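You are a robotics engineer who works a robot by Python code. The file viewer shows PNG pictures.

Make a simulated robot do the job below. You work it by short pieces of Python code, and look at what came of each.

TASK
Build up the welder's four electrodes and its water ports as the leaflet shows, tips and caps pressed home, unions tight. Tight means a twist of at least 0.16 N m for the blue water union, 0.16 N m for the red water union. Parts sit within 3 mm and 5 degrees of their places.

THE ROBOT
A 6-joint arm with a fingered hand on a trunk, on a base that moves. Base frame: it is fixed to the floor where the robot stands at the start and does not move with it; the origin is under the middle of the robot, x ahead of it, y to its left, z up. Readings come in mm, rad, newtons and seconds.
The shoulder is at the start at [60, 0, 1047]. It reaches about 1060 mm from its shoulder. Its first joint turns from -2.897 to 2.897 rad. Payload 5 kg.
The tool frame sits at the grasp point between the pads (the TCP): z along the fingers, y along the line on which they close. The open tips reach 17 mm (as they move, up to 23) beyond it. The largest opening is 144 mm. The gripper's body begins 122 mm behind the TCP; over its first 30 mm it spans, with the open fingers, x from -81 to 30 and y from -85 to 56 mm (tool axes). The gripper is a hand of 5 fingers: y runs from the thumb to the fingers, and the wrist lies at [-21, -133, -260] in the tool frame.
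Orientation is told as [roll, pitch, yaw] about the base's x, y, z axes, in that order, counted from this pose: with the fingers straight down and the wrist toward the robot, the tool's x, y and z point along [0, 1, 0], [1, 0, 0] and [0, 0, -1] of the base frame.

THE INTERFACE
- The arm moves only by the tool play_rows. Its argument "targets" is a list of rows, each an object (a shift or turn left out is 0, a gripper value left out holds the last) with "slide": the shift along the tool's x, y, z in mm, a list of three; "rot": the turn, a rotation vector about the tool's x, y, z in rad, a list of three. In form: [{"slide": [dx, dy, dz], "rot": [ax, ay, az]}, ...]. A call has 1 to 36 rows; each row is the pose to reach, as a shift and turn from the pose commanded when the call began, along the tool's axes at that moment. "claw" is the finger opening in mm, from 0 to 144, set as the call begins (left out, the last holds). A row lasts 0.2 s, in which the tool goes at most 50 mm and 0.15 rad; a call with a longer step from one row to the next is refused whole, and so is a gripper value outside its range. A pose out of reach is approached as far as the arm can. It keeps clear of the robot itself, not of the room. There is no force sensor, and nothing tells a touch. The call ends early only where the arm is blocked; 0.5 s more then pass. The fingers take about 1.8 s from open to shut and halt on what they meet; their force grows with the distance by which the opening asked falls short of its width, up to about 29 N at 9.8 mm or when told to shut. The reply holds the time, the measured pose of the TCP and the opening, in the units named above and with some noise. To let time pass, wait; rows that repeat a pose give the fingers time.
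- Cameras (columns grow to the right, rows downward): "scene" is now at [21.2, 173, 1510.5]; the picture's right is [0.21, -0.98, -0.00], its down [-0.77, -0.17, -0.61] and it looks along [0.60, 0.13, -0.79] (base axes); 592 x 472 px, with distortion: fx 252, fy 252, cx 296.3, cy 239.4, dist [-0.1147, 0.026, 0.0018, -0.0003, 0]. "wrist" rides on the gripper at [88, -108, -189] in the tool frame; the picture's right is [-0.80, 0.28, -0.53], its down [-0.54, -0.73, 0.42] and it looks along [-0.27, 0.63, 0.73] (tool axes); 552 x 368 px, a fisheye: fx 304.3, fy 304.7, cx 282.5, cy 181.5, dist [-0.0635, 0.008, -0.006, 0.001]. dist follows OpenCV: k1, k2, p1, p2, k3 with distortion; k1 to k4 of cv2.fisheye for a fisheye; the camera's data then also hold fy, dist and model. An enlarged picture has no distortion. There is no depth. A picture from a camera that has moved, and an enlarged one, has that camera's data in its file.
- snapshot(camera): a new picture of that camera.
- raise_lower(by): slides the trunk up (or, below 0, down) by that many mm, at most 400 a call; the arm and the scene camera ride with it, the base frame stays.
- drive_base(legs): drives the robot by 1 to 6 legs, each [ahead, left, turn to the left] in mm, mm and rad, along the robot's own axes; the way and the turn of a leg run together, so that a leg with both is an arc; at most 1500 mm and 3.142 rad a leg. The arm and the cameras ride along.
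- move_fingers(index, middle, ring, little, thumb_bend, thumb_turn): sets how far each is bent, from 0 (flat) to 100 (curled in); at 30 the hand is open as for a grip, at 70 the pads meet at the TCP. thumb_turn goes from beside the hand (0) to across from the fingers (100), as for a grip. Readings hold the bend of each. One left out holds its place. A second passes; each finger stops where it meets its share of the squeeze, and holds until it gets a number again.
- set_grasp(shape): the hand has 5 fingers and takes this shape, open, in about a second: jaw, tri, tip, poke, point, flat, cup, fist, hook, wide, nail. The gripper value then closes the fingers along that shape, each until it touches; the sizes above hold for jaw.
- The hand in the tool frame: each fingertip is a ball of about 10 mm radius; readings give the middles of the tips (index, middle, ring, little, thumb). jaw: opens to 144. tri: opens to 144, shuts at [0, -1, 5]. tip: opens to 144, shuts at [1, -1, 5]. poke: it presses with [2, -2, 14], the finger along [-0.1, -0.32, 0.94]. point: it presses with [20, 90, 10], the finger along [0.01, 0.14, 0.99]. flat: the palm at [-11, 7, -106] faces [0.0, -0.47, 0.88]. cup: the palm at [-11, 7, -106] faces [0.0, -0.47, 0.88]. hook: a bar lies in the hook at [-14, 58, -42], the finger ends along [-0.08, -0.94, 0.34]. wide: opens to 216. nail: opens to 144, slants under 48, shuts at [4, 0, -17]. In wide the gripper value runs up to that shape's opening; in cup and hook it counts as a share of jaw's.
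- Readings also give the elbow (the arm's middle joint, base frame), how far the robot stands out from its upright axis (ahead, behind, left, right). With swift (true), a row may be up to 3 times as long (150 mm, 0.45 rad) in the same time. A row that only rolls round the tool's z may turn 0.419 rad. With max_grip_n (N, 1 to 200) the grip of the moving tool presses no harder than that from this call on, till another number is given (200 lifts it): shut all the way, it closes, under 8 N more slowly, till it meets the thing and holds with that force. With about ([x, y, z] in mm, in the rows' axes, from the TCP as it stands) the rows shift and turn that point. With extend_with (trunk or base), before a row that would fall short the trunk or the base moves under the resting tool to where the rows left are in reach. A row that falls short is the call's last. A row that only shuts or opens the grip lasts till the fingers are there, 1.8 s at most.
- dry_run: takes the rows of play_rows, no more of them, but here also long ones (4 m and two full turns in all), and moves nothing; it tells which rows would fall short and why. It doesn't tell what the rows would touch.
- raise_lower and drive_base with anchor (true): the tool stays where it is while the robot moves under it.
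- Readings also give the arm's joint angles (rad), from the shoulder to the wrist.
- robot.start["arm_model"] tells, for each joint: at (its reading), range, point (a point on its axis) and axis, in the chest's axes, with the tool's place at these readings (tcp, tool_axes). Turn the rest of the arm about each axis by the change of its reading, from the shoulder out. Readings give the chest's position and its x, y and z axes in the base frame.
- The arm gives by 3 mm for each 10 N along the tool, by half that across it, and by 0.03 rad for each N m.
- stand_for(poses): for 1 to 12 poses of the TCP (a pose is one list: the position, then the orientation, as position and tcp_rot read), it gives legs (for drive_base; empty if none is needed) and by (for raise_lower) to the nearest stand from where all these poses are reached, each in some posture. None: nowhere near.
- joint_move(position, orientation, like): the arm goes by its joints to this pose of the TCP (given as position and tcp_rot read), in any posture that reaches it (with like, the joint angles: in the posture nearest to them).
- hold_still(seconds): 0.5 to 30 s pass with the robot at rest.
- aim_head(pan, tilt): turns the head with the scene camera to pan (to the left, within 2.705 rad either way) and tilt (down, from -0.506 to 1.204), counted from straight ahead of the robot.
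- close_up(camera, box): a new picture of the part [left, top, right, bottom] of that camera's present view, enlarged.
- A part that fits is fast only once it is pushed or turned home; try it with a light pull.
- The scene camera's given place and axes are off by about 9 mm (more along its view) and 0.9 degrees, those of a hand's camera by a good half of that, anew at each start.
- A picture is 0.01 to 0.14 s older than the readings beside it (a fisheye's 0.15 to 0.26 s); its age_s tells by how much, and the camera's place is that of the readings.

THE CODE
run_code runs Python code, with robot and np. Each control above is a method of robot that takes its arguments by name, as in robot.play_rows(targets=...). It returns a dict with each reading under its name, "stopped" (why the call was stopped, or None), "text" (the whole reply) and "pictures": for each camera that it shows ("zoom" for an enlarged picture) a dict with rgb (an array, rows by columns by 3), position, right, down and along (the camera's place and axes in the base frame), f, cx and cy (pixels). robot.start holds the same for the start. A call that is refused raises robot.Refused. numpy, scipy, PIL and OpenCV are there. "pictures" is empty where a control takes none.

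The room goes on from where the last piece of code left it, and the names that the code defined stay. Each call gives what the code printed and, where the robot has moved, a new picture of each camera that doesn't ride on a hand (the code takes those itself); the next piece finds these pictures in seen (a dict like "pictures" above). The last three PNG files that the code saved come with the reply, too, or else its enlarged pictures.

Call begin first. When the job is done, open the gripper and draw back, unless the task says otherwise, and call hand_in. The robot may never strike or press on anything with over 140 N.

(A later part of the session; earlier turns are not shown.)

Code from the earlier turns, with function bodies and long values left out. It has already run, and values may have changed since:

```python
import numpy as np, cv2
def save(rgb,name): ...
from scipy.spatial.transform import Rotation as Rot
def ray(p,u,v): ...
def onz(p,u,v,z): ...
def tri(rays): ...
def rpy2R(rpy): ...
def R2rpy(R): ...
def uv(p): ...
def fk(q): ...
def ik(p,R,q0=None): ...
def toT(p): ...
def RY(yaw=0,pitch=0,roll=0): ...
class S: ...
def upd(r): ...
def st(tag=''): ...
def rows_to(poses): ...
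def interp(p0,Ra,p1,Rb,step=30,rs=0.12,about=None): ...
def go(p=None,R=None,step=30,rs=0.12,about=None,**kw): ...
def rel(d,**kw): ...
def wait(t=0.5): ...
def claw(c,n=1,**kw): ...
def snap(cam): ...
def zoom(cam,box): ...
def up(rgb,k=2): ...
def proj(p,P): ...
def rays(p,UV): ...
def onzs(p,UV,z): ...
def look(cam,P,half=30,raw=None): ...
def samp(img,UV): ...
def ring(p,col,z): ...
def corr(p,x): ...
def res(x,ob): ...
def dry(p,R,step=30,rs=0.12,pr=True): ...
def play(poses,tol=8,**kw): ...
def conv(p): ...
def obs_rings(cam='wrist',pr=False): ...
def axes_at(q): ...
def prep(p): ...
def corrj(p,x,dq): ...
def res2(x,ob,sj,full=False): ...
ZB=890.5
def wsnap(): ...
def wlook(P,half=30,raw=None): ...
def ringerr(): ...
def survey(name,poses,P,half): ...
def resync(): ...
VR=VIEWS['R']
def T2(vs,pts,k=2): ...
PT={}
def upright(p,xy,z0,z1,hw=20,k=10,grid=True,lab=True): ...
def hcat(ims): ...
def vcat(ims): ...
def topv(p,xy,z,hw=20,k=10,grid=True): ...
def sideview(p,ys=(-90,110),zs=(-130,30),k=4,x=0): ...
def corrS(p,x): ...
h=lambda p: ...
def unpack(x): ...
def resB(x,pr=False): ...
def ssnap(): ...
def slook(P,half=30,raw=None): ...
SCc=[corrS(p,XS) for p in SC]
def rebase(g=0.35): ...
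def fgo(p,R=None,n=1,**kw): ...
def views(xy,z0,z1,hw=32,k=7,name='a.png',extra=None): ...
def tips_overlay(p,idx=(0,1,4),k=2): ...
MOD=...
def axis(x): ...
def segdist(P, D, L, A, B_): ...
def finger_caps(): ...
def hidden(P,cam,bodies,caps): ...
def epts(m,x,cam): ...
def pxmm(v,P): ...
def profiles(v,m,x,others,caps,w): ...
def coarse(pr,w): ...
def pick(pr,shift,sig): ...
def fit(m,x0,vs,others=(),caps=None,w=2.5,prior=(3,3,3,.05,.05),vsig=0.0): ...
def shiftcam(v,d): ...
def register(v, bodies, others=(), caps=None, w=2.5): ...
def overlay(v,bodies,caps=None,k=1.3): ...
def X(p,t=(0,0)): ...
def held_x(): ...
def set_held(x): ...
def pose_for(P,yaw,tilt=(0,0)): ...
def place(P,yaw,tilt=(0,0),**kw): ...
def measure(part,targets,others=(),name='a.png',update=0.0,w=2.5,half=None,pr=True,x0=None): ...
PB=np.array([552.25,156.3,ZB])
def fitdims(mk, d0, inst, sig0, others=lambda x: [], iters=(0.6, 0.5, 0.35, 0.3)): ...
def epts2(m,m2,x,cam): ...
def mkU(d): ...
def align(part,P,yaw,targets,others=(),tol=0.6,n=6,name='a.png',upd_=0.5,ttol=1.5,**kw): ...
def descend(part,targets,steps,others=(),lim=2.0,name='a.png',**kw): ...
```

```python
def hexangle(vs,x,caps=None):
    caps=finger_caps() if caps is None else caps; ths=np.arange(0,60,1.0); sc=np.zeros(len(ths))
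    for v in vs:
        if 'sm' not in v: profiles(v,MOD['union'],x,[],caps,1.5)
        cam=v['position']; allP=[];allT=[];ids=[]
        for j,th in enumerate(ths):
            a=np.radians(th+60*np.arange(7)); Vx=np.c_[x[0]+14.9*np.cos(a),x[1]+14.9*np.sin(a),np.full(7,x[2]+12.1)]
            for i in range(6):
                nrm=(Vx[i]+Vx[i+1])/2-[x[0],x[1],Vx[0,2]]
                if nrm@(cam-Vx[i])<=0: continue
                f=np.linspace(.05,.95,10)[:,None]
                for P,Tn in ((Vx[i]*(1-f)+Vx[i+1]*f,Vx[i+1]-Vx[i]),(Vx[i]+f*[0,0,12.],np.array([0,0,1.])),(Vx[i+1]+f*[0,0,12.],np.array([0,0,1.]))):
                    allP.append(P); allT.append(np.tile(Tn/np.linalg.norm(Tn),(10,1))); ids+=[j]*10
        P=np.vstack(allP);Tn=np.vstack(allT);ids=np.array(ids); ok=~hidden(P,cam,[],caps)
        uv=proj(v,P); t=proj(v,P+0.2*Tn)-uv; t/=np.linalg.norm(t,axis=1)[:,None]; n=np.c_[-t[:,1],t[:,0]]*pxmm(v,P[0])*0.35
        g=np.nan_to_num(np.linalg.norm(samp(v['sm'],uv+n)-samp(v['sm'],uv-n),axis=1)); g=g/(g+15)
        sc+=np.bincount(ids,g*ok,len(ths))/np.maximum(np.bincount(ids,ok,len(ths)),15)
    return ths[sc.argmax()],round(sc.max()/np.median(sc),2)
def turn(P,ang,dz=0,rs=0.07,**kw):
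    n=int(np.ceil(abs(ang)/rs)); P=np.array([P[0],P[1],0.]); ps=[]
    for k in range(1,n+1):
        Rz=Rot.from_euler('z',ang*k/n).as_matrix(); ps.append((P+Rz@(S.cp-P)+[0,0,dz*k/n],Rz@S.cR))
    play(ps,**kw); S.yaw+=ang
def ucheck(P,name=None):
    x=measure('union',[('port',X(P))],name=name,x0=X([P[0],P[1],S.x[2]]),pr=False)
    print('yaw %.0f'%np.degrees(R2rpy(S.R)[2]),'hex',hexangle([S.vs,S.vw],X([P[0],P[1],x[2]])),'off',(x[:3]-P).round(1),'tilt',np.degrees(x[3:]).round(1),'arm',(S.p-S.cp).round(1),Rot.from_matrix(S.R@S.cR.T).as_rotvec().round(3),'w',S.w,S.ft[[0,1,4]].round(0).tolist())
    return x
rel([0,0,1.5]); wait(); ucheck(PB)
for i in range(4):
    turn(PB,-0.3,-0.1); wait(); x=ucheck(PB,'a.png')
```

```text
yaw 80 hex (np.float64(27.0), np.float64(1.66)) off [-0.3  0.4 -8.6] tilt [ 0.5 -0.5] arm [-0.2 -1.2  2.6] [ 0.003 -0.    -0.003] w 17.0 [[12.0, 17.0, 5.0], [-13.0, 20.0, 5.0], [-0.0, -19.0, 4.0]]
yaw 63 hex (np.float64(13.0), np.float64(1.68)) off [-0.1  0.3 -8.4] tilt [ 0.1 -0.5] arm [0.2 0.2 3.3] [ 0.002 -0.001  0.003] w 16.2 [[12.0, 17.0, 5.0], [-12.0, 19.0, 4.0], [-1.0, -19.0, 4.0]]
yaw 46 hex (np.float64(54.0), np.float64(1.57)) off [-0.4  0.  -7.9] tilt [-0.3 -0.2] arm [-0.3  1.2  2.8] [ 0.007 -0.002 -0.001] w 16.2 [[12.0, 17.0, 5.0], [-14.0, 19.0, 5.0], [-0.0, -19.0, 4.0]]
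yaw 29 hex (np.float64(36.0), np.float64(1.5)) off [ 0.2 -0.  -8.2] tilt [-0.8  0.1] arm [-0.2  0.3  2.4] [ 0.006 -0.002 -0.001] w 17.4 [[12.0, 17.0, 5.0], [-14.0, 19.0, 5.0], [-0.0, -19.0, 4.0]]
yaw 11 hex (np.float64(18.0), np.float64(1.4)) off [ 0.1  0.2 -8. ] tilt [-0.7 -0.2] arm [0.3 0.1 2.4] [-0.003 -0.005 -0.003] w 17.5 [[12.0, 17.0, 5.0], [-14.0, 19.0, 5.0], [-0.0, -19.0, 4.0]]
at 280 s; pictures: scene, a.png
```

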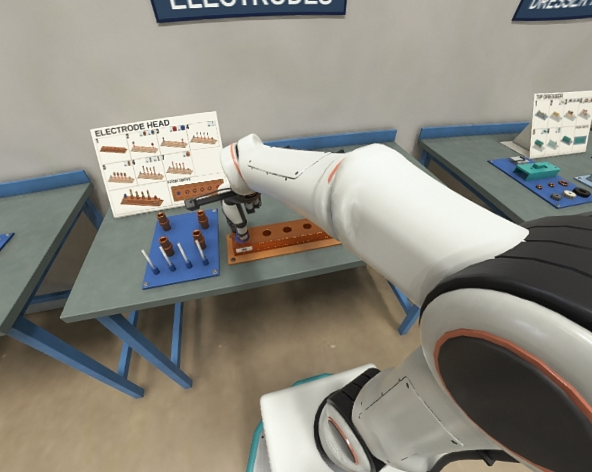

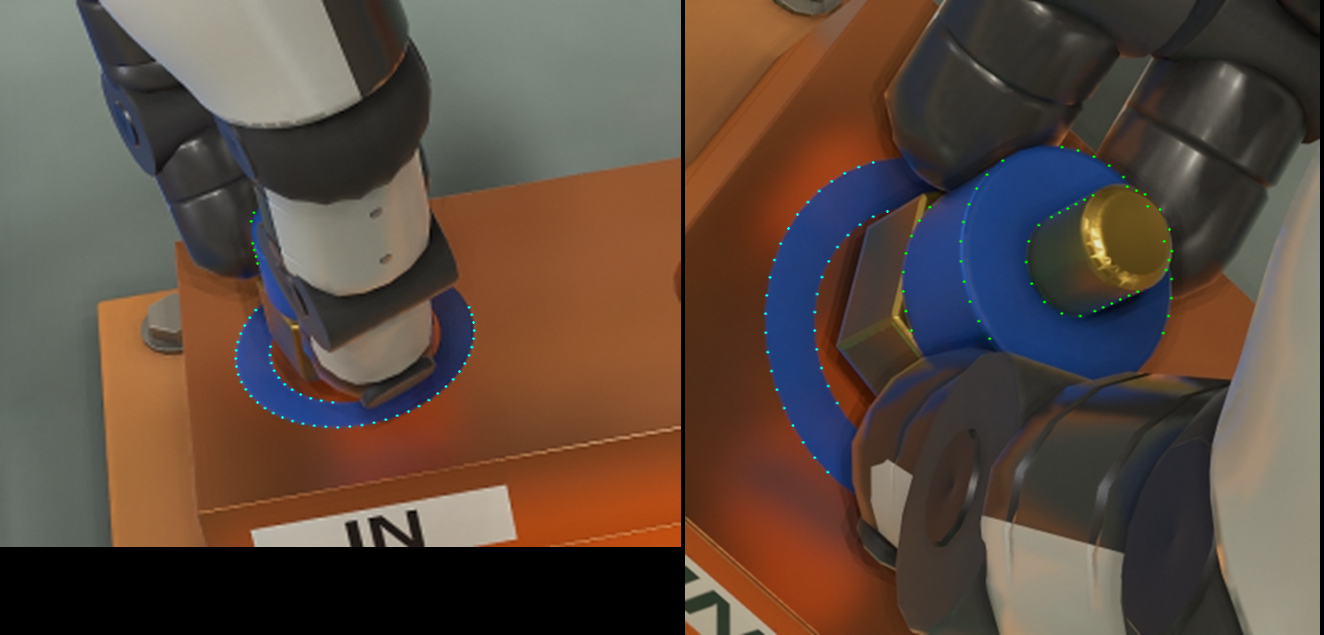

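```python
turn(PB,-0.4,-0.1); wait(); x=ucheck(PB); print(S.q,S.r['elbow'])
rel([0,0,2]); claw(42); wait(0.5); st()
turn(PB,1.5-S.yaw,rs=0.12); wait(); x=ucheck(PB,'a.png')
```

```text
yaw -11 hex (np.float64(56.0), np.float64(1.39)) off [ 0.7 -0.1 -8.9] tilt [-0.9  0. ] arm [0.1 0.7 2.1] [-0.002 -0.005  0.002] w 17.5 [[12.0, 17.0, 5.0], [-14.0, 19.0, 5.0], [-1.0, -19.0, 4.0]]
[-0.424 -0.138  0.     2.037 -0.773  0.899  0.684] [95.9, 90.8, 1272.4]
 p [550.01 156.39 917.1 ] rpy [-0.011  0.003 -0.197] | p-cmd [ 0.13 -1.26  0.79] dR [-0.003 -0.001  0.003] | w 41.6 ft [13.1 31.8  5.9] [  0.6 -31.9   3.8] z0 916.2 
yaw 86 hex (np.float64(58.0), np.float64(1.51)) off [-0.4  0.1 -8.8] tilt [ 0.5 -0.2] arm [ 0.4 -0.6  0.1] [ 0.006  0.003 -0.003] w 41.6 [[13.0, 32.0, 6.0], [-13.0, 31.0, 6.0], [1.0, -32.0, 4.0]]
at 288 s; pictures: scene, a.png
```

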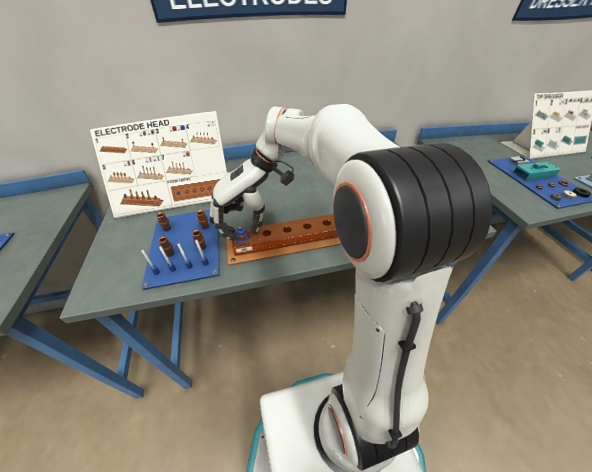

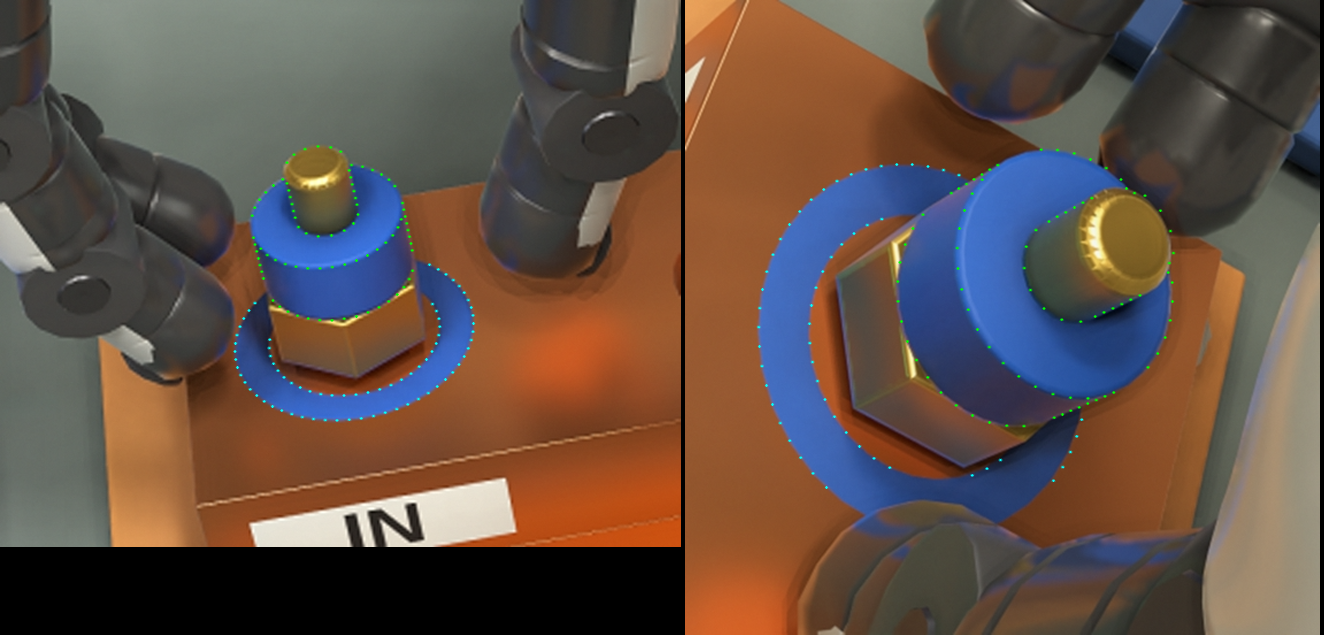

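```python
def ucheck(P,name=None):
    x=measure('union',[('port',X(P))],name=name,x0=X([P[0],P[1],S.x[2]]),pr=False); hx=hexangle([S.vs,S.vw],X([P[0],P[1],x[2]])); S.hex=hx[0]; S.ymeas=np.degrees(R2rpy(S.R)[2])
    print('yaw %.0f'%S.ymeas,'hex %.0f (%.1f)'%hx,'off',(x[:3]-P).round(1),'tilt',np.degrees(x[3:]).round(1),'arm',(S.p-S.cp).round(1),'w',S.w,S.ft[[0,1,4],0].round(0).tolist())
    return x
def stroke(P,F=12,y0=1.5,y1=-0.2,n=4,stop=8):
    if abs(S.yaw-y0)>0.01: turn(P,y0-S.yaw,rs=0.12)
    Rg=RY(y0); fgo(np.array([P[0],P[1],S.x[2]+36.0])-Rg@[-0.5,3,0],Rg,step=3); S.yaw=y0
    claw(0,max_grip_n=F); wait(0.7); rel([0,0,-1.0]); wait(); ucheck(P); lag=0
    for i in range(n):
        h0,ym=S.hex,S.ymeas
        turn(P,(y1-y0)/n,-0.1); wait(); ucheck(P); d=((S.hex-h0)-(S.ymeas-ym)+30)%60-30; lag+=d
        if lag>stop: print('LAG',lag); return True
    rel([0,0,1.0]); claw(42); wait(0.5); return False
for k in range(3):
    print('stroke',k)
    if stroke(PB): break
else: turn(PB,1.5-S.yaw,rs=0.12); wait()
x=ucheck(PB,'a.png')
```

```text
stroke 0
yaw 86 hex 57 (1.6) off [-0.3  0.3 -8.8] tilt [ 0.4 -0.4] arm [ 0.5 -0.3  1.6] w 15.8 [13.0, -12.0, 2.0]
yaw 62 hex 35 (1.7) off [-0.3  0.1 -8.5] tilt [-0.1 -0.2] arm [0.7 0.1 0.7] w 17.4 [14.0, -12.0, -0.0]
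yaw 38 hex 10 (1.9) off [-0.2  0.1 -8.4] tilt [-0.5 -0.2] arm [ 0.6 -0.4  0.9] w 17.4 [12.0, -11.0, 1.0]
yaw 13 hex 48 (1.7) off [-0.1  0.2 -8.3] tilt [-0.4 -0.2] arm [-0.8 -1.4  0.9] w 18.0 [12.0, -11.0, -1.0]
yaw -12 hex 22 (1.4) off [ 0.5 -0.3 -9.4] tilt [-0.6  0.2] arm [-2.  -1.1  1.5] w 18.1 [12.0, -11.0, -1.0]
stroke 1
yaw 86 hex 24 (1.7) off [-0.1  0.5 -9.2] tilt [ 0.3 -0.7] arm [ 0.4 -0.2  0.7] w 17.6 [13.0, -13.0, 0.0]
yaw 62 hex 5 (1.6) off [ 0.   0.3 -9.1] tilt [-0.  -0.5] arm [-0.2  0.2 -0. ] w 18.0 [13.0, -12.0, -0.0]
yaw 37 hex 37 (1.5) off [ 0.4  0.  -9. ] tilt [-0.7 -0.1] arm [1.4 0.3 1.7] w 18.1 [12.0, -12.0, -0.0]
yaw 13 hex 13 (1.4) off [ 0.1  0.1 -8.8] tilt [-0.7  0. ] arm [-0.4 -1.   1.4] w 18.3 [13.0, -12.0, -0.0]
yaw -11 hex 48 (1.4) off [ 0.5 -0.1 -9.4] tilt [-0.8 -0. ] arm [ 1.2 -1.5  0.5] w 18.2 [13.0, -12.0, -0.0]
stroke 2
yaw 86 hex 48 (1.3) off [ 0.   0.5 -9.6] tilt [ 0.2 -0.6] arm [ 0.5 -0.8  0.3] w 19.2 [14.0, -11.0, 0.0]
yaw 62 hex 27 (1.4) off [ 0.2  0.4 -9.6] tilt [ 0.  -0.5] arm [ 0.9 -0.   0.1] w 18.5 [12.0, -11.0, -2.0]
yaw 37 hex 6 (1.7) off [-0.2  0.2 -9.2] tilt [-0.3 -0.4] arm [ 1.3 -0.8  1. ] w 18.2 [12.0, -11.0, 0.0]
yaw 13 hex 41 (1.4) off [ 0.3  0.1 -9.4] tilt [-0.8 -0.1] arm [ 1.  -0.  -0.5] w 19.0 [12.0, -12.0, 0.0]
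yaw -11 hex 16 (1.5) off [ 0.5 -0.1 -9.7] tilt [-0.6 -0.1] arm [ 0.4 -1.2  1.1] w 18.9 [12.0, -12.0, 0.0]
yaw 86 hex 14 (1.5) off [-0.1  0.1 -9.7] tilt [ 0.2 -0.3] arm [ 0.7 -0.5  1. ] w 40.8 [12.0, -13.0, -0.0]
at 347 s; pictures: scene, a.png
```

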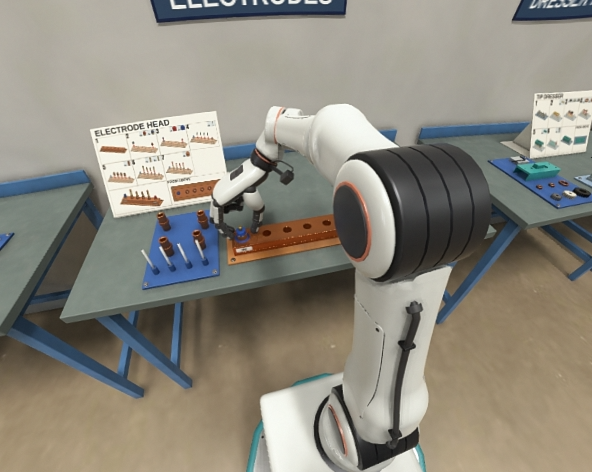

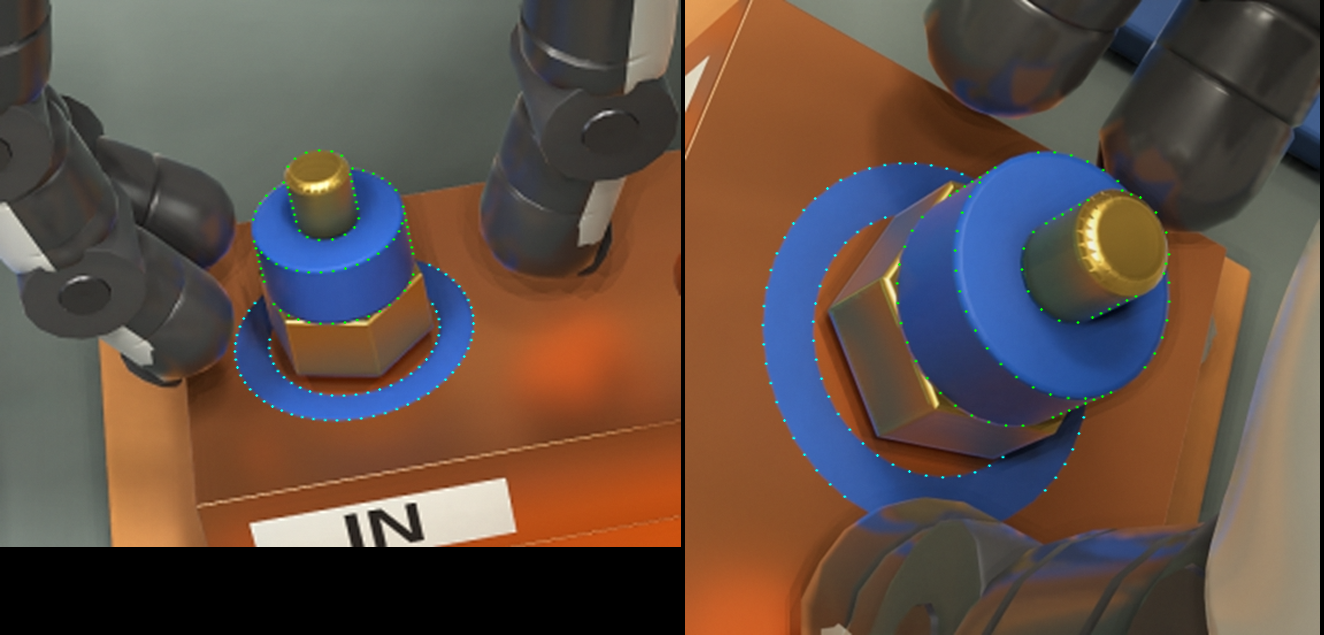

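```python
for k in range(5):
    print('stroke',k)
    if stroke(PB,n=3,stop=10): break
else: turn(PB,1.5-S.yaw,rs=0.12); wait()
x=ucheck(PB,'a.png')
```

```text
stroke 0
yaw 86 hex 15 (1.6) off [-0.   0.6 -9.8] tilt [ 0.3 -0.8] arm [ 0.7  1.  -0.4] w 17.6 [12.0, -12.0, -0.0]
yaw 54 hex 41 (1.6) off [-0.2  0.2 -9.7] tilt [ 0.  -0.4] arm [-0.2  0.   0.3] w 17.6 [12.0, -13.0, -0.0]
yaw 21 hex 9 (1.6) off [ 0.2  0.1 -9.6] tilt [-0.7 -0.1] arm [ 0.6 -0.6  0.4] w 18.8 [13.0, -13.0, -0.0]
yaw -12 hex 37 (1.4) off [  0.6  -0.4 -10.4] tilt [-0.9  0.5] arm [ 0.9 -0.1  0.4] w 17.8 [13.0, -13.0, 0.0]
stroke 1
yaw 86 hex 37 (1.4) off [ -0.3   0.3 -10.1] tilt [ 0.5 -0.4] arm [-0.5 -1.   0.5] w 20.3 [12.0, -13.0, 0.0]
yaw 53 hex 6 (1.5) off [ -0.    0.2 -10.1] tilt [-0.2 -0.4] arm [ 0.5 -0.5  1.1] w 18.2 [12.0, -11.0, 1.0]
yaw 21 hex 34 (1.3) off [  0.3   0.1 -10.2] tilt [-0.6 -0. ] arm [ 0.9 -0.4  1.5] w 17.7 [12.0, -12.0, 1.0]
yaw -11 hex 2 (1.3) off [  0.6  -0.1 -10.5] tilt [-0.9 -0.1] arm [-0.6  0.3  0.6] w 18.4 [12.0, -12.0, -0.0]
stroke 2
yaw 86 hex 1 (1.5) off [ -0.2   0.2 -10.5] tilt [ 0.3 -0.3] arm [ 0.7 -0.7  1.5] w 17.9 [14.0, -12.0, 0.0]
yaw 54 hex 33 (1.6) off [  0.2   0.3 -10.5] tilt [-0.2 -0.5] arm [0.8 0.5 0.3] w 17.2 [14.0, -13.0, -1.0]
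yaw 21 hex 1 (1.7) off [  0.3   0.1 -10.6] tilt [-0.6 -0. ] arm [ 1.5 -0.9  1. ] w 18.2 [14.0, -13.0, 1.0]
yaw -12 hex 28 (1.5) off [  0.7  -0.3 -10.9] tilt [-0.9  0.2] arm [ 0.8 -1.2  1.1] w 17.4 [14.0, -13.0, 1.0]
stroke 3
yaw 86 hex 29 (1.6) off [ -0.1   0.3 -10.8] tilt [ 0.3 -0.5] arm [ 0.2 -2.1  1. ] w 18.0 [12.0, -13.0, -0.0]
yaw 53 hex 59 (1.5) off [  0.2   0.4 -10.8] tilt [-0.1 -0.6] arm [ 0.3 -1.   0.8] w 19.5 [13.0, -12.0, 0.0]
yaw 21 hex 27 (1.4) off [  0.2   0.2 -10.6] tilt [-0.7 -0.3] arm [-0.  -0.4  1.5] w 18.8 [12.0, -12.0, 0.0]
yaw -11 hex 55 (1.4) off [  0.6  -0.1 -11.1] tilt [-0.9 -0. ] arm [ 0.4 -1.7  0.5] w 19.1 [13.0, -13.0, -1.0]
stroke 4
yaw 86 hex 56 (1.4) off [ -0.1   0.4 -11.1] tilt [ 0.3 -0.6] arm [ 1.1 -0.8  0.7] w 18.8 [12.0, -13.0, -0.0]
yaw 54 hex 22 (1.4) off [ -0.2   0.1 -10.9] tilt [-0.1 -0.2] arm [ 1.7 -1.6 -0.1] w 18.1 [12.0, -13.0, -0.0]
yaw 21 hex 51 (1.7) off [  0.2   0.1 -10.8] tilt [-0.7 -0.2] arm [ 0.8 -1.7  0.6] w 18.0 [12.0, -12.0, -0.0]
yaw -11 hex 19 (1.5) off [  0.6  -0.2 -11.5] tilt [-0.9  0.1] arm [ 0.1 -1.8  1.1] w 18.1 [12.0, -13.0, -0.0]
yaw 86 hex 19 (1.4) off [ -0.1   0.1 -11.4] tilt [ 0.3 -0.3] arm [ 1.1 -1.1 -0.6] w 41.2 [13.0, -13.0, -1.0]
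at 441 s; pictures: scene, a.png
```

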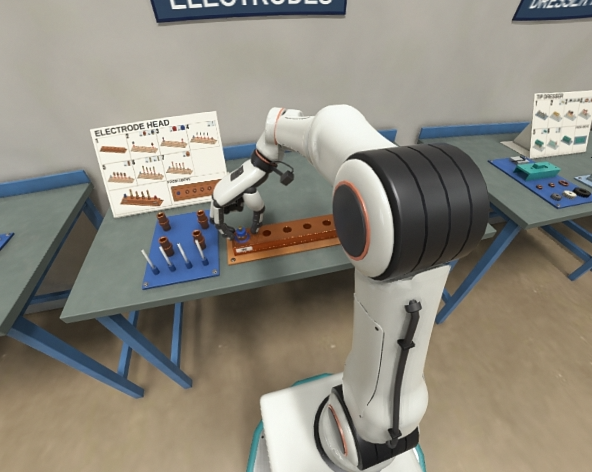

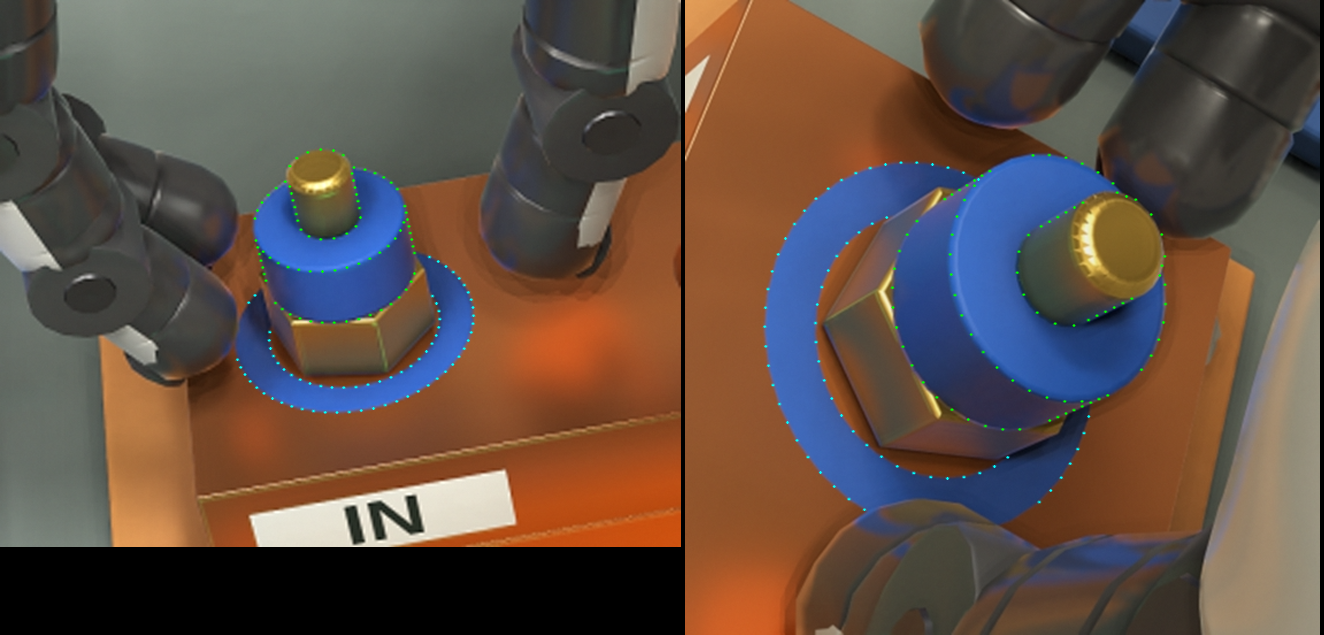

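```python
for k in range(4):
    print('stroke',k)
    if stroke(PB,n=5,stop=12): break
else: turn(PB,1.5-S.yaw,rs=0.12); wait()
x=ucheck(PB,'a.png')
```

```text
stroke 0
yaw 86 hex 19 (1.5) off [ -0.    0.4 -11.5] tilt [ 0.2 -0.6] arm [ 1.3 -1.   0.2] w 20.2 [12.0, -13.0, 0.0]
yaw 66 hex 0 (1.4) off [ -0.1   0.2 -11.3] tilt [-0.1 -0.4] arm [ 1.6  0.1 -0.2] w 18.8 [12.0, -13.0, -1.0]
yaw 47 hex 42 (1.4) off [  0.2   0.1 -11.3] tilt [-0.4 -0.2] arm [ 0.3 -0.6 -0.6] w 19.1 [12.0, -12.0, -0.0]
yaw 28 hex 23 (1.5) off [ -0.1  -0.  -11. ] tilt [-0.7  0.1] arm [ 0.4 -0.9  0.4] w 19.0 [12.0, -12.0, -1.0]
yaw 8 hex 5 (1.4) off [  0.2   0.1 -11.1] tilt [-0.8 -0.1] arm [-0.3 -3.1  0.8] w 18.4 [12.0, -12.0, 0.0]
yaw -11 hex 42 (1.2) off [  0.5  -0.2 -11.8] tilt [-0.7  0.2] arm [-1.6 -1.5  0.3] w 18.6 [11.0, -12.0, 0.0]
stroke 1
yaw 86 hex 43 (1.3) off [ -0.1   0.5 -11.8] tilt [ 0.2 -0.6] arm [ 0.9 -1.3  1.3] w 20.6 [12.0, -12.0, -0.0]
yaw 66 hex 25 (1.2) off [  0.2   0.4 -12. ] tilt [ 0.1 -0.5] arm [-0.5 -2.   1.3] w 21.0 [12.0, -12.0, -0.0]
yaw 47 hex 7 (1.4) off [ -0.2   0.1 -11.4] tilt [-0.3 -0.3] arm [ 0.9 -2.2  0.9] w 20.5 [12.0, -13.0, -0.0]
yaw 27 hex 48 (1.4) off [  0.1   0.1 -11.5] tilt [-0.6 -0.2] arm [-0.6 -1.3  1.8] w 20.8 [12.0, -12.0, -0.0]
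yaw 8 hex 31 (1.1) off [  0.3   0.2 -11.8] tilt [-0.7 -0.2] arm [-1.4 -1.1  0.6] w 20.3 [12.0, -12.0, -0.0]
yaw -12 hex 18 (1.1) off [  0.6  -0.2 -12.2] tilt [-0.9  0.1] arm [-0.1 -0.8  0.5] w 20.7 [12.0, -13.0, -0.0]
LAG 12.2309378337007
yaw -12 hex 18 (1.1) off [  0.6  -0.2 -12.2] tilt [-0.9  0.2] arm [-0.1 -0.8  0.5] w 20.7 [12.0, -13.0, -0.0]
at 474 s; pictures: scene, a.png
```

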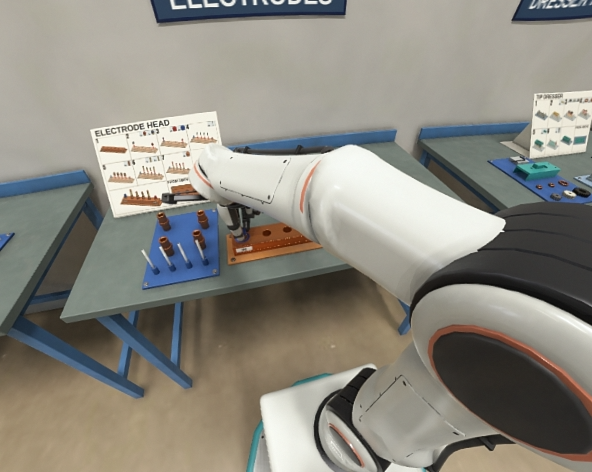

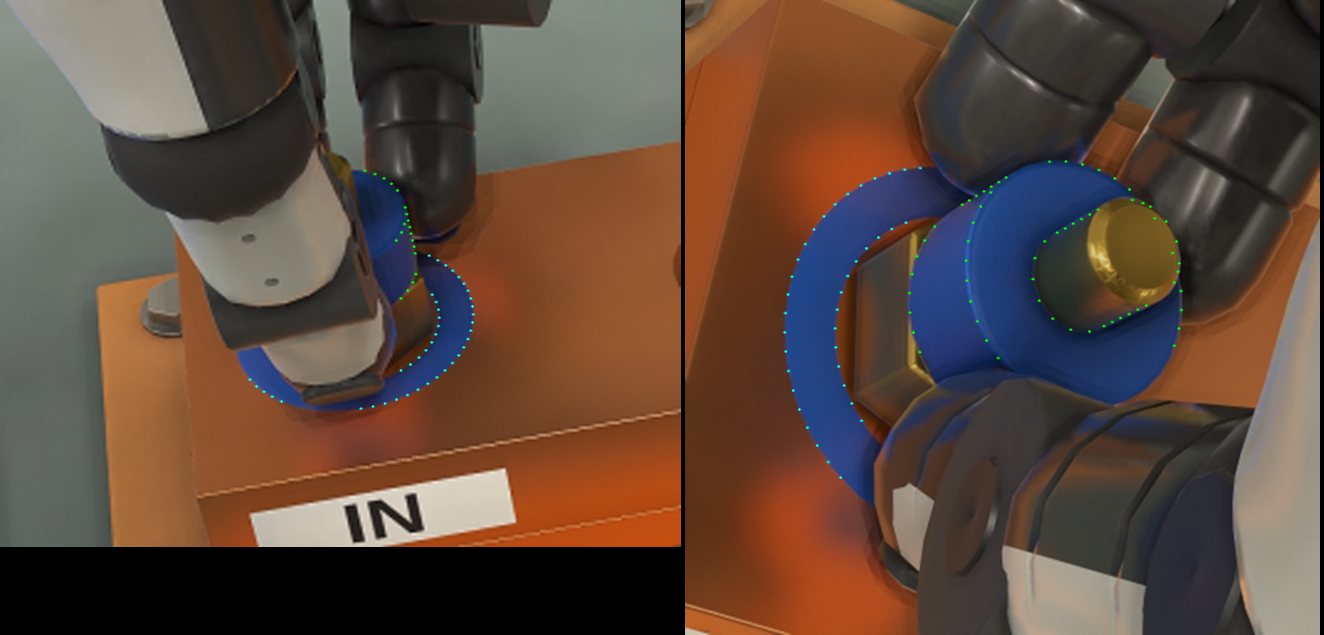

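```python
rel([0,0,1.0]); claw(42); wait(0.5); turn(PB,1.5-S.yaw,rs=0.12); wait(); ucheck(PB)
ims=[topv(S.vs,PB,ZB+0.3,22,6)]
def regrip(P,F,y0=1.5,h=36):
    Rg=RY(y0); fgo(np.array([P[0],P[1],S.x[2]+h])-Rg@[-0.5,3,0],Rg,step=3); S.yaw=y0
    claw(0,max_grip_n=F); wait(0.7); rel([0,0,-0.5]); wait(); ucheck(P)
regrip(PB,12)
for i in range(4):
    turn(PB,-0.17,rs=0.04); wait(); ucheck(PB); ims.append(topv(S.vs,PB,ZB+0.3,22,6))
save(hcat(ims),'a.png')
```

```text
yaw 86 hex 9 (1.3) off [ -0.1   0.1 -12. ] tilt [ 0.2 -0.3] arm [ 0.3 -1.  -0.5] w 41.9 [12.0, -13.0, 0.0]
yaw 86 hex 11 (1.4) off [ -0.1   0.5 -12.1] tilt [ 0.2 -0.8] arm [-0.8  0.9  0.3] w 19.3 [12.0, -13.0, 1.0]
yaw 76 hex 4 (1.4) off [  0.1   0.6 -12.2] tilt [ 0.1 -0.8] arm [-0.6  0.5  0.1] w 18.8 [13.0, -13.0, -1.0]
yaw 67 hex 55 (1.4) off [  0.1   0.5 -12.2] tilt [ 0.  -0.6] arm [-0.2 -0.9 -0.2] w 19.4 [12.0, -13.0, -0.0]
yaw 57 hex 50 (1.4) off [ -0.2   0.2 -11.9] tilt [-0.1 -0.3] arm [-0.3 -0.8  0.7] w 19.0 [12.0, -13.0, -0.0]
yaw 47 hex 47 (1.3) off [  0.2   0.1 -12. ] tilt [-0.4 -0.2] arm [ 0.1 -1.2  0.9] w 18.4 [12.0, -13.0, -0.0]
at 493 s; pictures: scene, a.png
```

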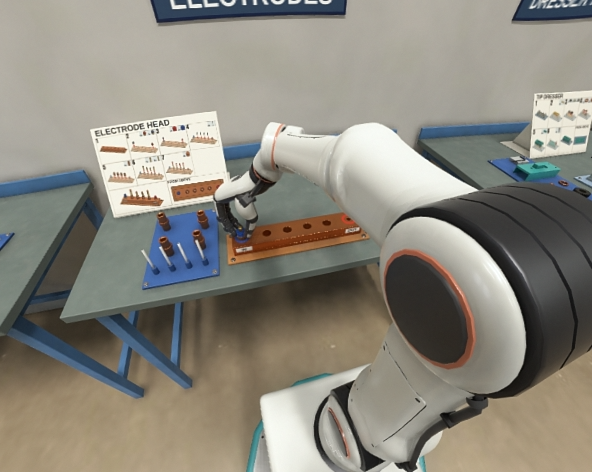

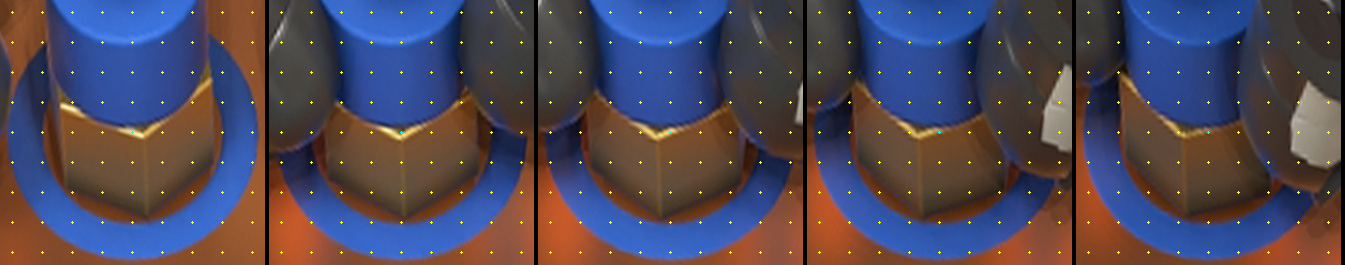

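```python
rel([0,0,0.5]); claw(42); wait(0.5); turn(PB,1.5-S.yaw,rs=0.12); wait(); ucheck(PB); ims=[topv(S.vs,PB,ZB+0.3,18,6)]
regrip(PB,20)
for i in range(5):
    turn(PB,-0.13,rs=0.04); wait(); ucheck(PB); ims.append(topv(S.vs,PB,ZB+0.3,18,6)); print('   dR',Rot.from_matrix(S.R@S.cR.T).as_rotvec().round(3))
save(hcat(ims),'a.png')
```

```text
yaw 86 hex 43 (1.3) off [  0.    0.2 -12.1] tilt [ 0.2 -0.3] arm [ 0.9 -1.   1.3] w 41.2 [12.0, -13.0, 0.0]
yaw 86 hex 45 (1.3) off [ -0.2   0.4 -12.2] tilt [ 0.4 -0.6] arm [ 1.4 -1.1  0.2] w 18.7 [13.0, -13.0, 1.0]
yaw 79 hex 47 (1.3) off [ -0.4   0.2 -12.2] tilt [ 0.5 -0.3] arm [-0.  -0.9  0.8] w 18.5 [14.0, -13.0, -2.0]
   dR [0.006 0.003 0.006]
yaw 71 hex 42 (1.4) off [ -0.1   0.4 -12.2] tilt [ 0.2 -0.6] arm [-0.1 -0.6  0.8] w 17.2 [12.0, -13.0, -2.0]
   dR [ 0.005 -0.006  0.005]
yaw 64 hex 34 (1.4) off [  0.1   0.5 -12.2] tilt [ 0.  -0.6] arm [-0.3 -1.   0.5] w 17.0 [12.0, -13.0, -2.0]
   dR [ 0.004 -0.006  0.009]
yaw 56 hex 27 (1.4) off [ -0.    0.3 -12.1] tilt [-0.1 -0.4] arm [-0.5 -1.2  0.7] w 17.5 [12.0, -13.0, -2.0]
   dR [ 0.006 -0.002  0.005]
yaw 49 hex 17 (1.3) off [ -0.3  -0.5 -11.5] tilt [-0.6  0.6] arm [-2.7  2.   1.5] w 18.0 [12.0, -13.0, 10.0]
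   dR [ 0.002 -0.006 -0.   ]
at 510 s; pictures: scene, a.png
```

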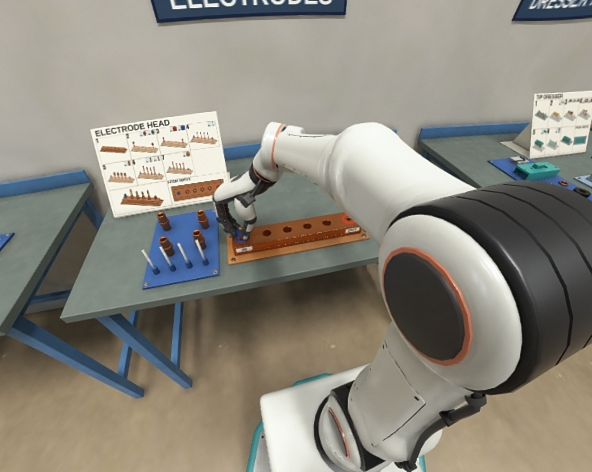

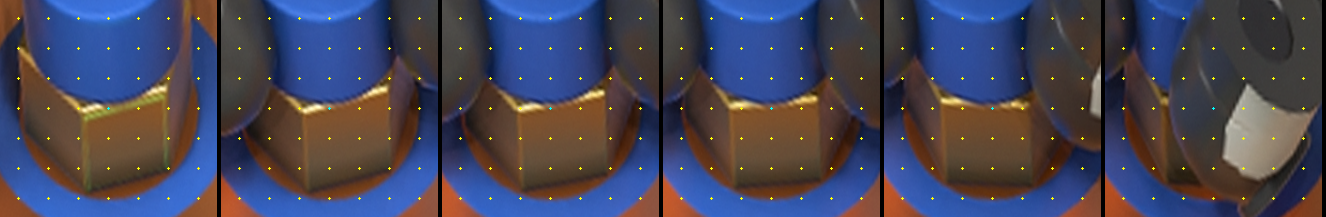

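```python
rel([0,0,0.5]); claw(42); wait(0.5); turn(PB,1.5-S.yaw,rs=0.12); wait(); ucheck(PB,'a.png')
regrip(PB,12); z0=S.p[2]; c0=S.cp[2]
for i in range(7):
    rel([0,0,1.2],step=1.2); wait(0.5); print('cmd %.1f'%(S.cp[2]-c0),'read %.1f'%(S.p[2]-z0),'tips z',S.ft[[0,1,4],2],S.w)
    if S.p[2]-z0>2.0: break
claw(42,tol=12); wait(0.5); st()
```

```text
yaw 86 hex 28 (1.3) off [ -0.1   0.2 -12.2] tilt [ 0.3 -0.4] arm [ 0.8 -0.5  0.5] w 41.2 [12.0, -13.0, 1.0]
yaw 86 hex 28 (1.4) off [ -0.2   0.4 -12.2] tilt [ 0.3 -0.7] arm [-0.8 -1.1  0.4] w 16.2 [13.0, -13.0, -1.0]
cmd 1.2 read 0.2 tips z [6.3 5.5 4. ] 16.1
cmd 2.4 read 0.3 tips z [6.3 6.9 4. ] 16.3
cmd 3.6 read 0.6 tips z [6.3 6.9 4. ] 16.3
cmd 4.8 read 0.5 tips z [6.3 6.9 4. ] 16.3
cmd 6.0 read 2.0 tips z [6.3 6.9 4. ] 16.3
cmd 7.2 read 3.5 tips z [6.3 6.9 4. ] 16.3
 p [552.46 152.48 920.  ] rpy [-0.001 -0.004  1.5  ] | p-cmd [ 0.92 -0.86 -1.03] dR [ 0.004 -0.001 -0.   ] | w 42.6 ft [11.7 31.5  6. ] [  0.5 -33.    4.1] z0 917.5
at 527 s; pictures: scene, a.png
```

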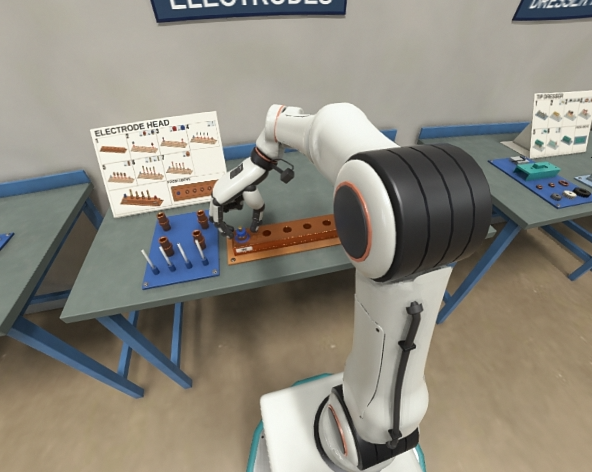

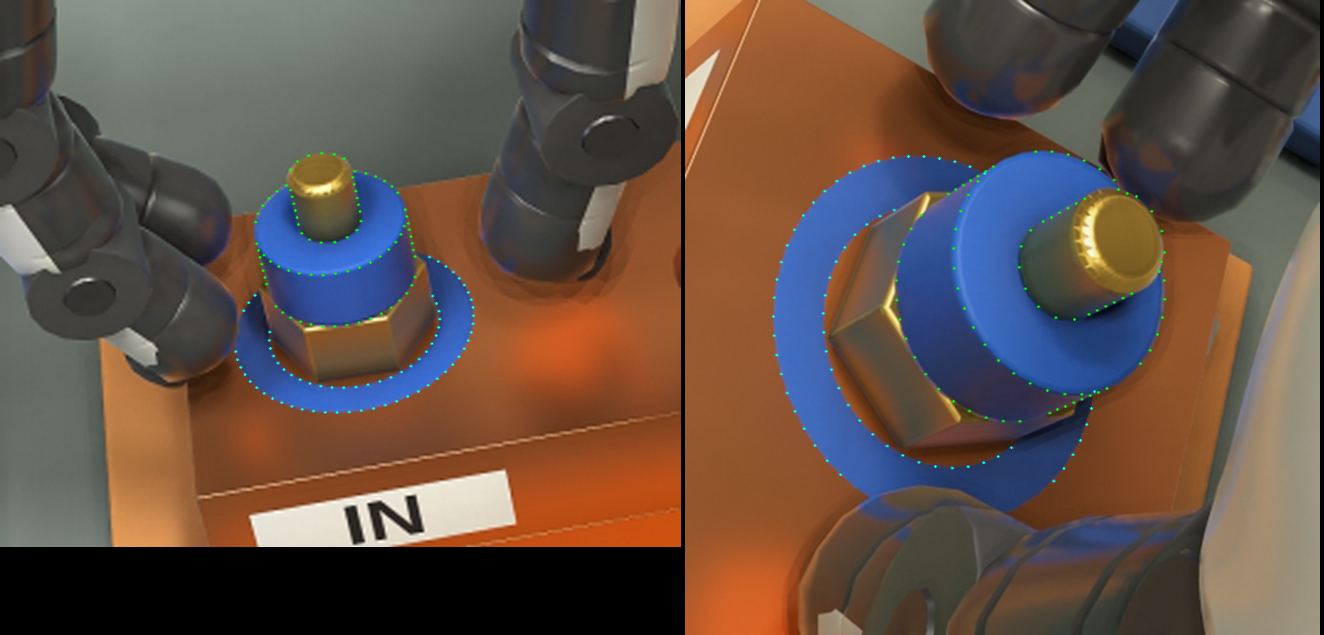

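```python
regrip(PB,25)
for i in range(4):
    turn(PB,-0.09,rs=0.03); wait(); ucheck(PB); print('   dR',Rot.from_matrix(S.R@S.cR.T).as_rotvec().round(3))
    if abs(S.ft[4,0])>4: break
rel([0,0,0.5]); claw(42); wait(0.5); turn(PB,1.5-S.yaw,rs=0.12); wait(); x=ucheck(PB,'a.png')
```

```text
yaw 86 hex 28 (1.4) off [  0.2   0.6 -12.4] tilt [ 0.2 -0.8] arm [ 1.4 -1.4 -0.4] w 20.3 [13.0, -13.0, 0.0]
yaw 81 hex 27 (1.4) off [ -0.2   0.4 -12.3] tilt [ 0.4 -0.6] arm [ 1.1 -1.3 -0.2] w 19.8 [13.0, -13.0, -1.0]
   dR [0.003 0.004 0.003]
yaw 76 hex 27 (1.3) off [  0.1   0.7 -12.3] tilt [ 0.2 -0.9] arm [ 0.2 -1.2 -0.1] w 19.4 [13.0, -12.0, -2.0]
   dR [0.001 0.001 0.001]
yaw 71 hex 26 (1.2) off [ -0.    0.5 -12.3] tilt [ 0.1 -0.7] arm [ 0.3 -1.1 -0.2] w 19.6 [13.0, -12.0, -3.0]
   dR [0.002 0.    0.008]
yaw 66 hex 27 (1.4) off [ -0.1   0.5 -12.2] tilt [ 0.3 -0.7] arm [ 0.3 -0.3 -0.7] w 20.0 [13.0, -12.0, 3.0]
   dR [-0.002  0.001  0.012]
yaw 86 hex 28 (1.3) off [ -0.1   0.2 -12.2] tilt [ 0.3 -0.4] arm [ 0.5 -0.1 -0.6] w 44.2 [12.0, -12.0, -0.0]
at 543 s; pictures: scene, a.png
```

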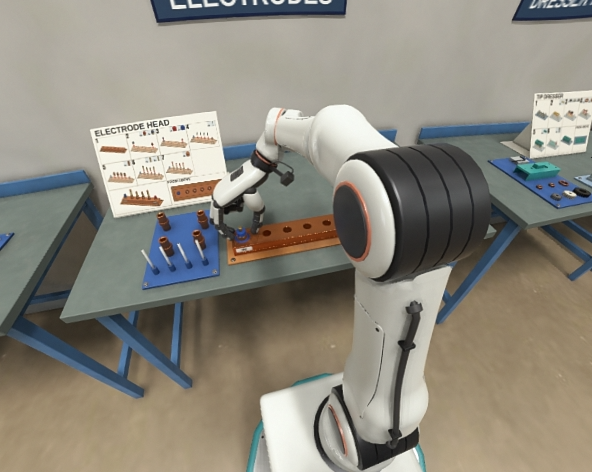

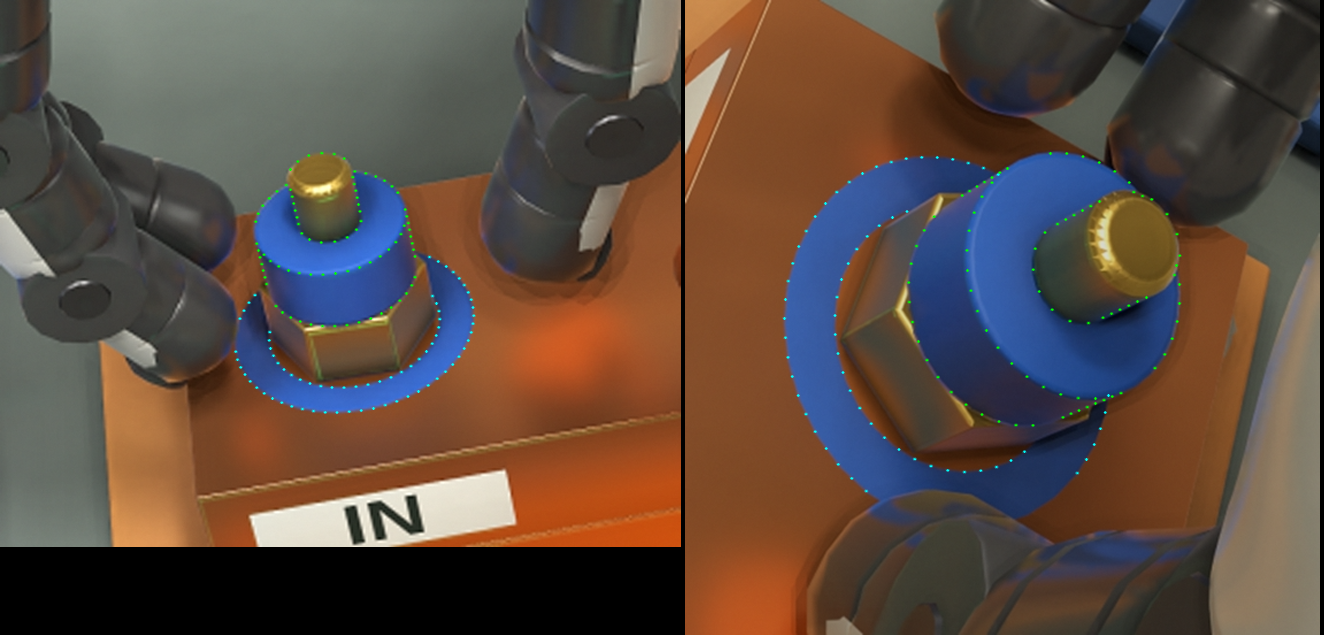

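```python
XUB=X([PB[0],PB[1],ZB-12.2])
rel([0,0,70],step=10)
tp=dict(p1=T2([VR[0],VR[2]],[(666,480),(645,402)]),p2=T2([VR[0],VR[2],VR[3],SCc[0]],[(794,640),(815,443),(724,607),(521,405)]),p3=T2([VR[1],VR[2]],[(818,970),(1076,376)]))
for k,v in tp.items(): print(k,v[0].round(1),np.round(v[1],1)); PT[k]=v[0]
PT['p4']=onzs(SCc[0],h((1037,712)),PT['p2'][2])[0]; print(PT['p4'])
ims=[upright(SCc[0],PT['p2'],845,890,14,12),upright(VR[3],PT['p2'],845,890,14,12),upright(SCc[0],PT['p4'],845,890,14,12),upright(SCc[0],PT['cr'],845,890,14,12)]; save(hcat(ims),'b.png')
fgo([560,-100,1010],0.5,step=25,rs=0.1); rebase()
yw=-1.57; Rg=RY(yw); G=np.array([*PT['ur'][:2],897.])-Rg@[-0.5,3,0]
fgo([590,-380,1000],-0.8,step=25,rs=0.1); rebase(); fgo(G+[0,0,80],yw,step=20,rs=0.1); rebase(); st(); print(S.q)
fgo(G+[0,0,25],yw,step=10); rebase(); st()
views(PT['ur'],850,970,hw=60,k=4); save(hcat([tips_overlay(S.vs,k=1),tips_overlay(S.vw,k=1)]),'a.png')
```

```text
p1 [ 666.6 -309.3  872. ] [0.4 0.4]
p2 [ 652.4 -341.5  874. ] [1.  1.  1.4 0.1]
p3 [ 661.5 -407.   877.8] [1. 1.]
[ 500.216 -400.001  873.99 ]
 p [ 627.01 -381.14  976.2 ] rpy [ 0.002  0.001 -1.569] | p-cmd [-0.18  0.67 -0.52] dR [ 0.001 -0.001  0.001] | w 44.2 ft [12.4 31.3  5. ] [ -0.4 -31.8   4. ] z0 917.6 
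[ 0.435  0.445  0.     1.178 -1.045  1.51   0.808]
 p [ 626.57 -382.89  919.5 ] rpy [ 0.002  0.001 -1.569] | p-cmd [-0.46 -0.47 -1.62] dR [ 0.001 -0.001  0.001] | w 44.2 ft [12.4 31.3  5. ] [ -0.4 -31.8   4. ] z0 917.6
at 557 s; pictures: scene, b.png, a.png
```

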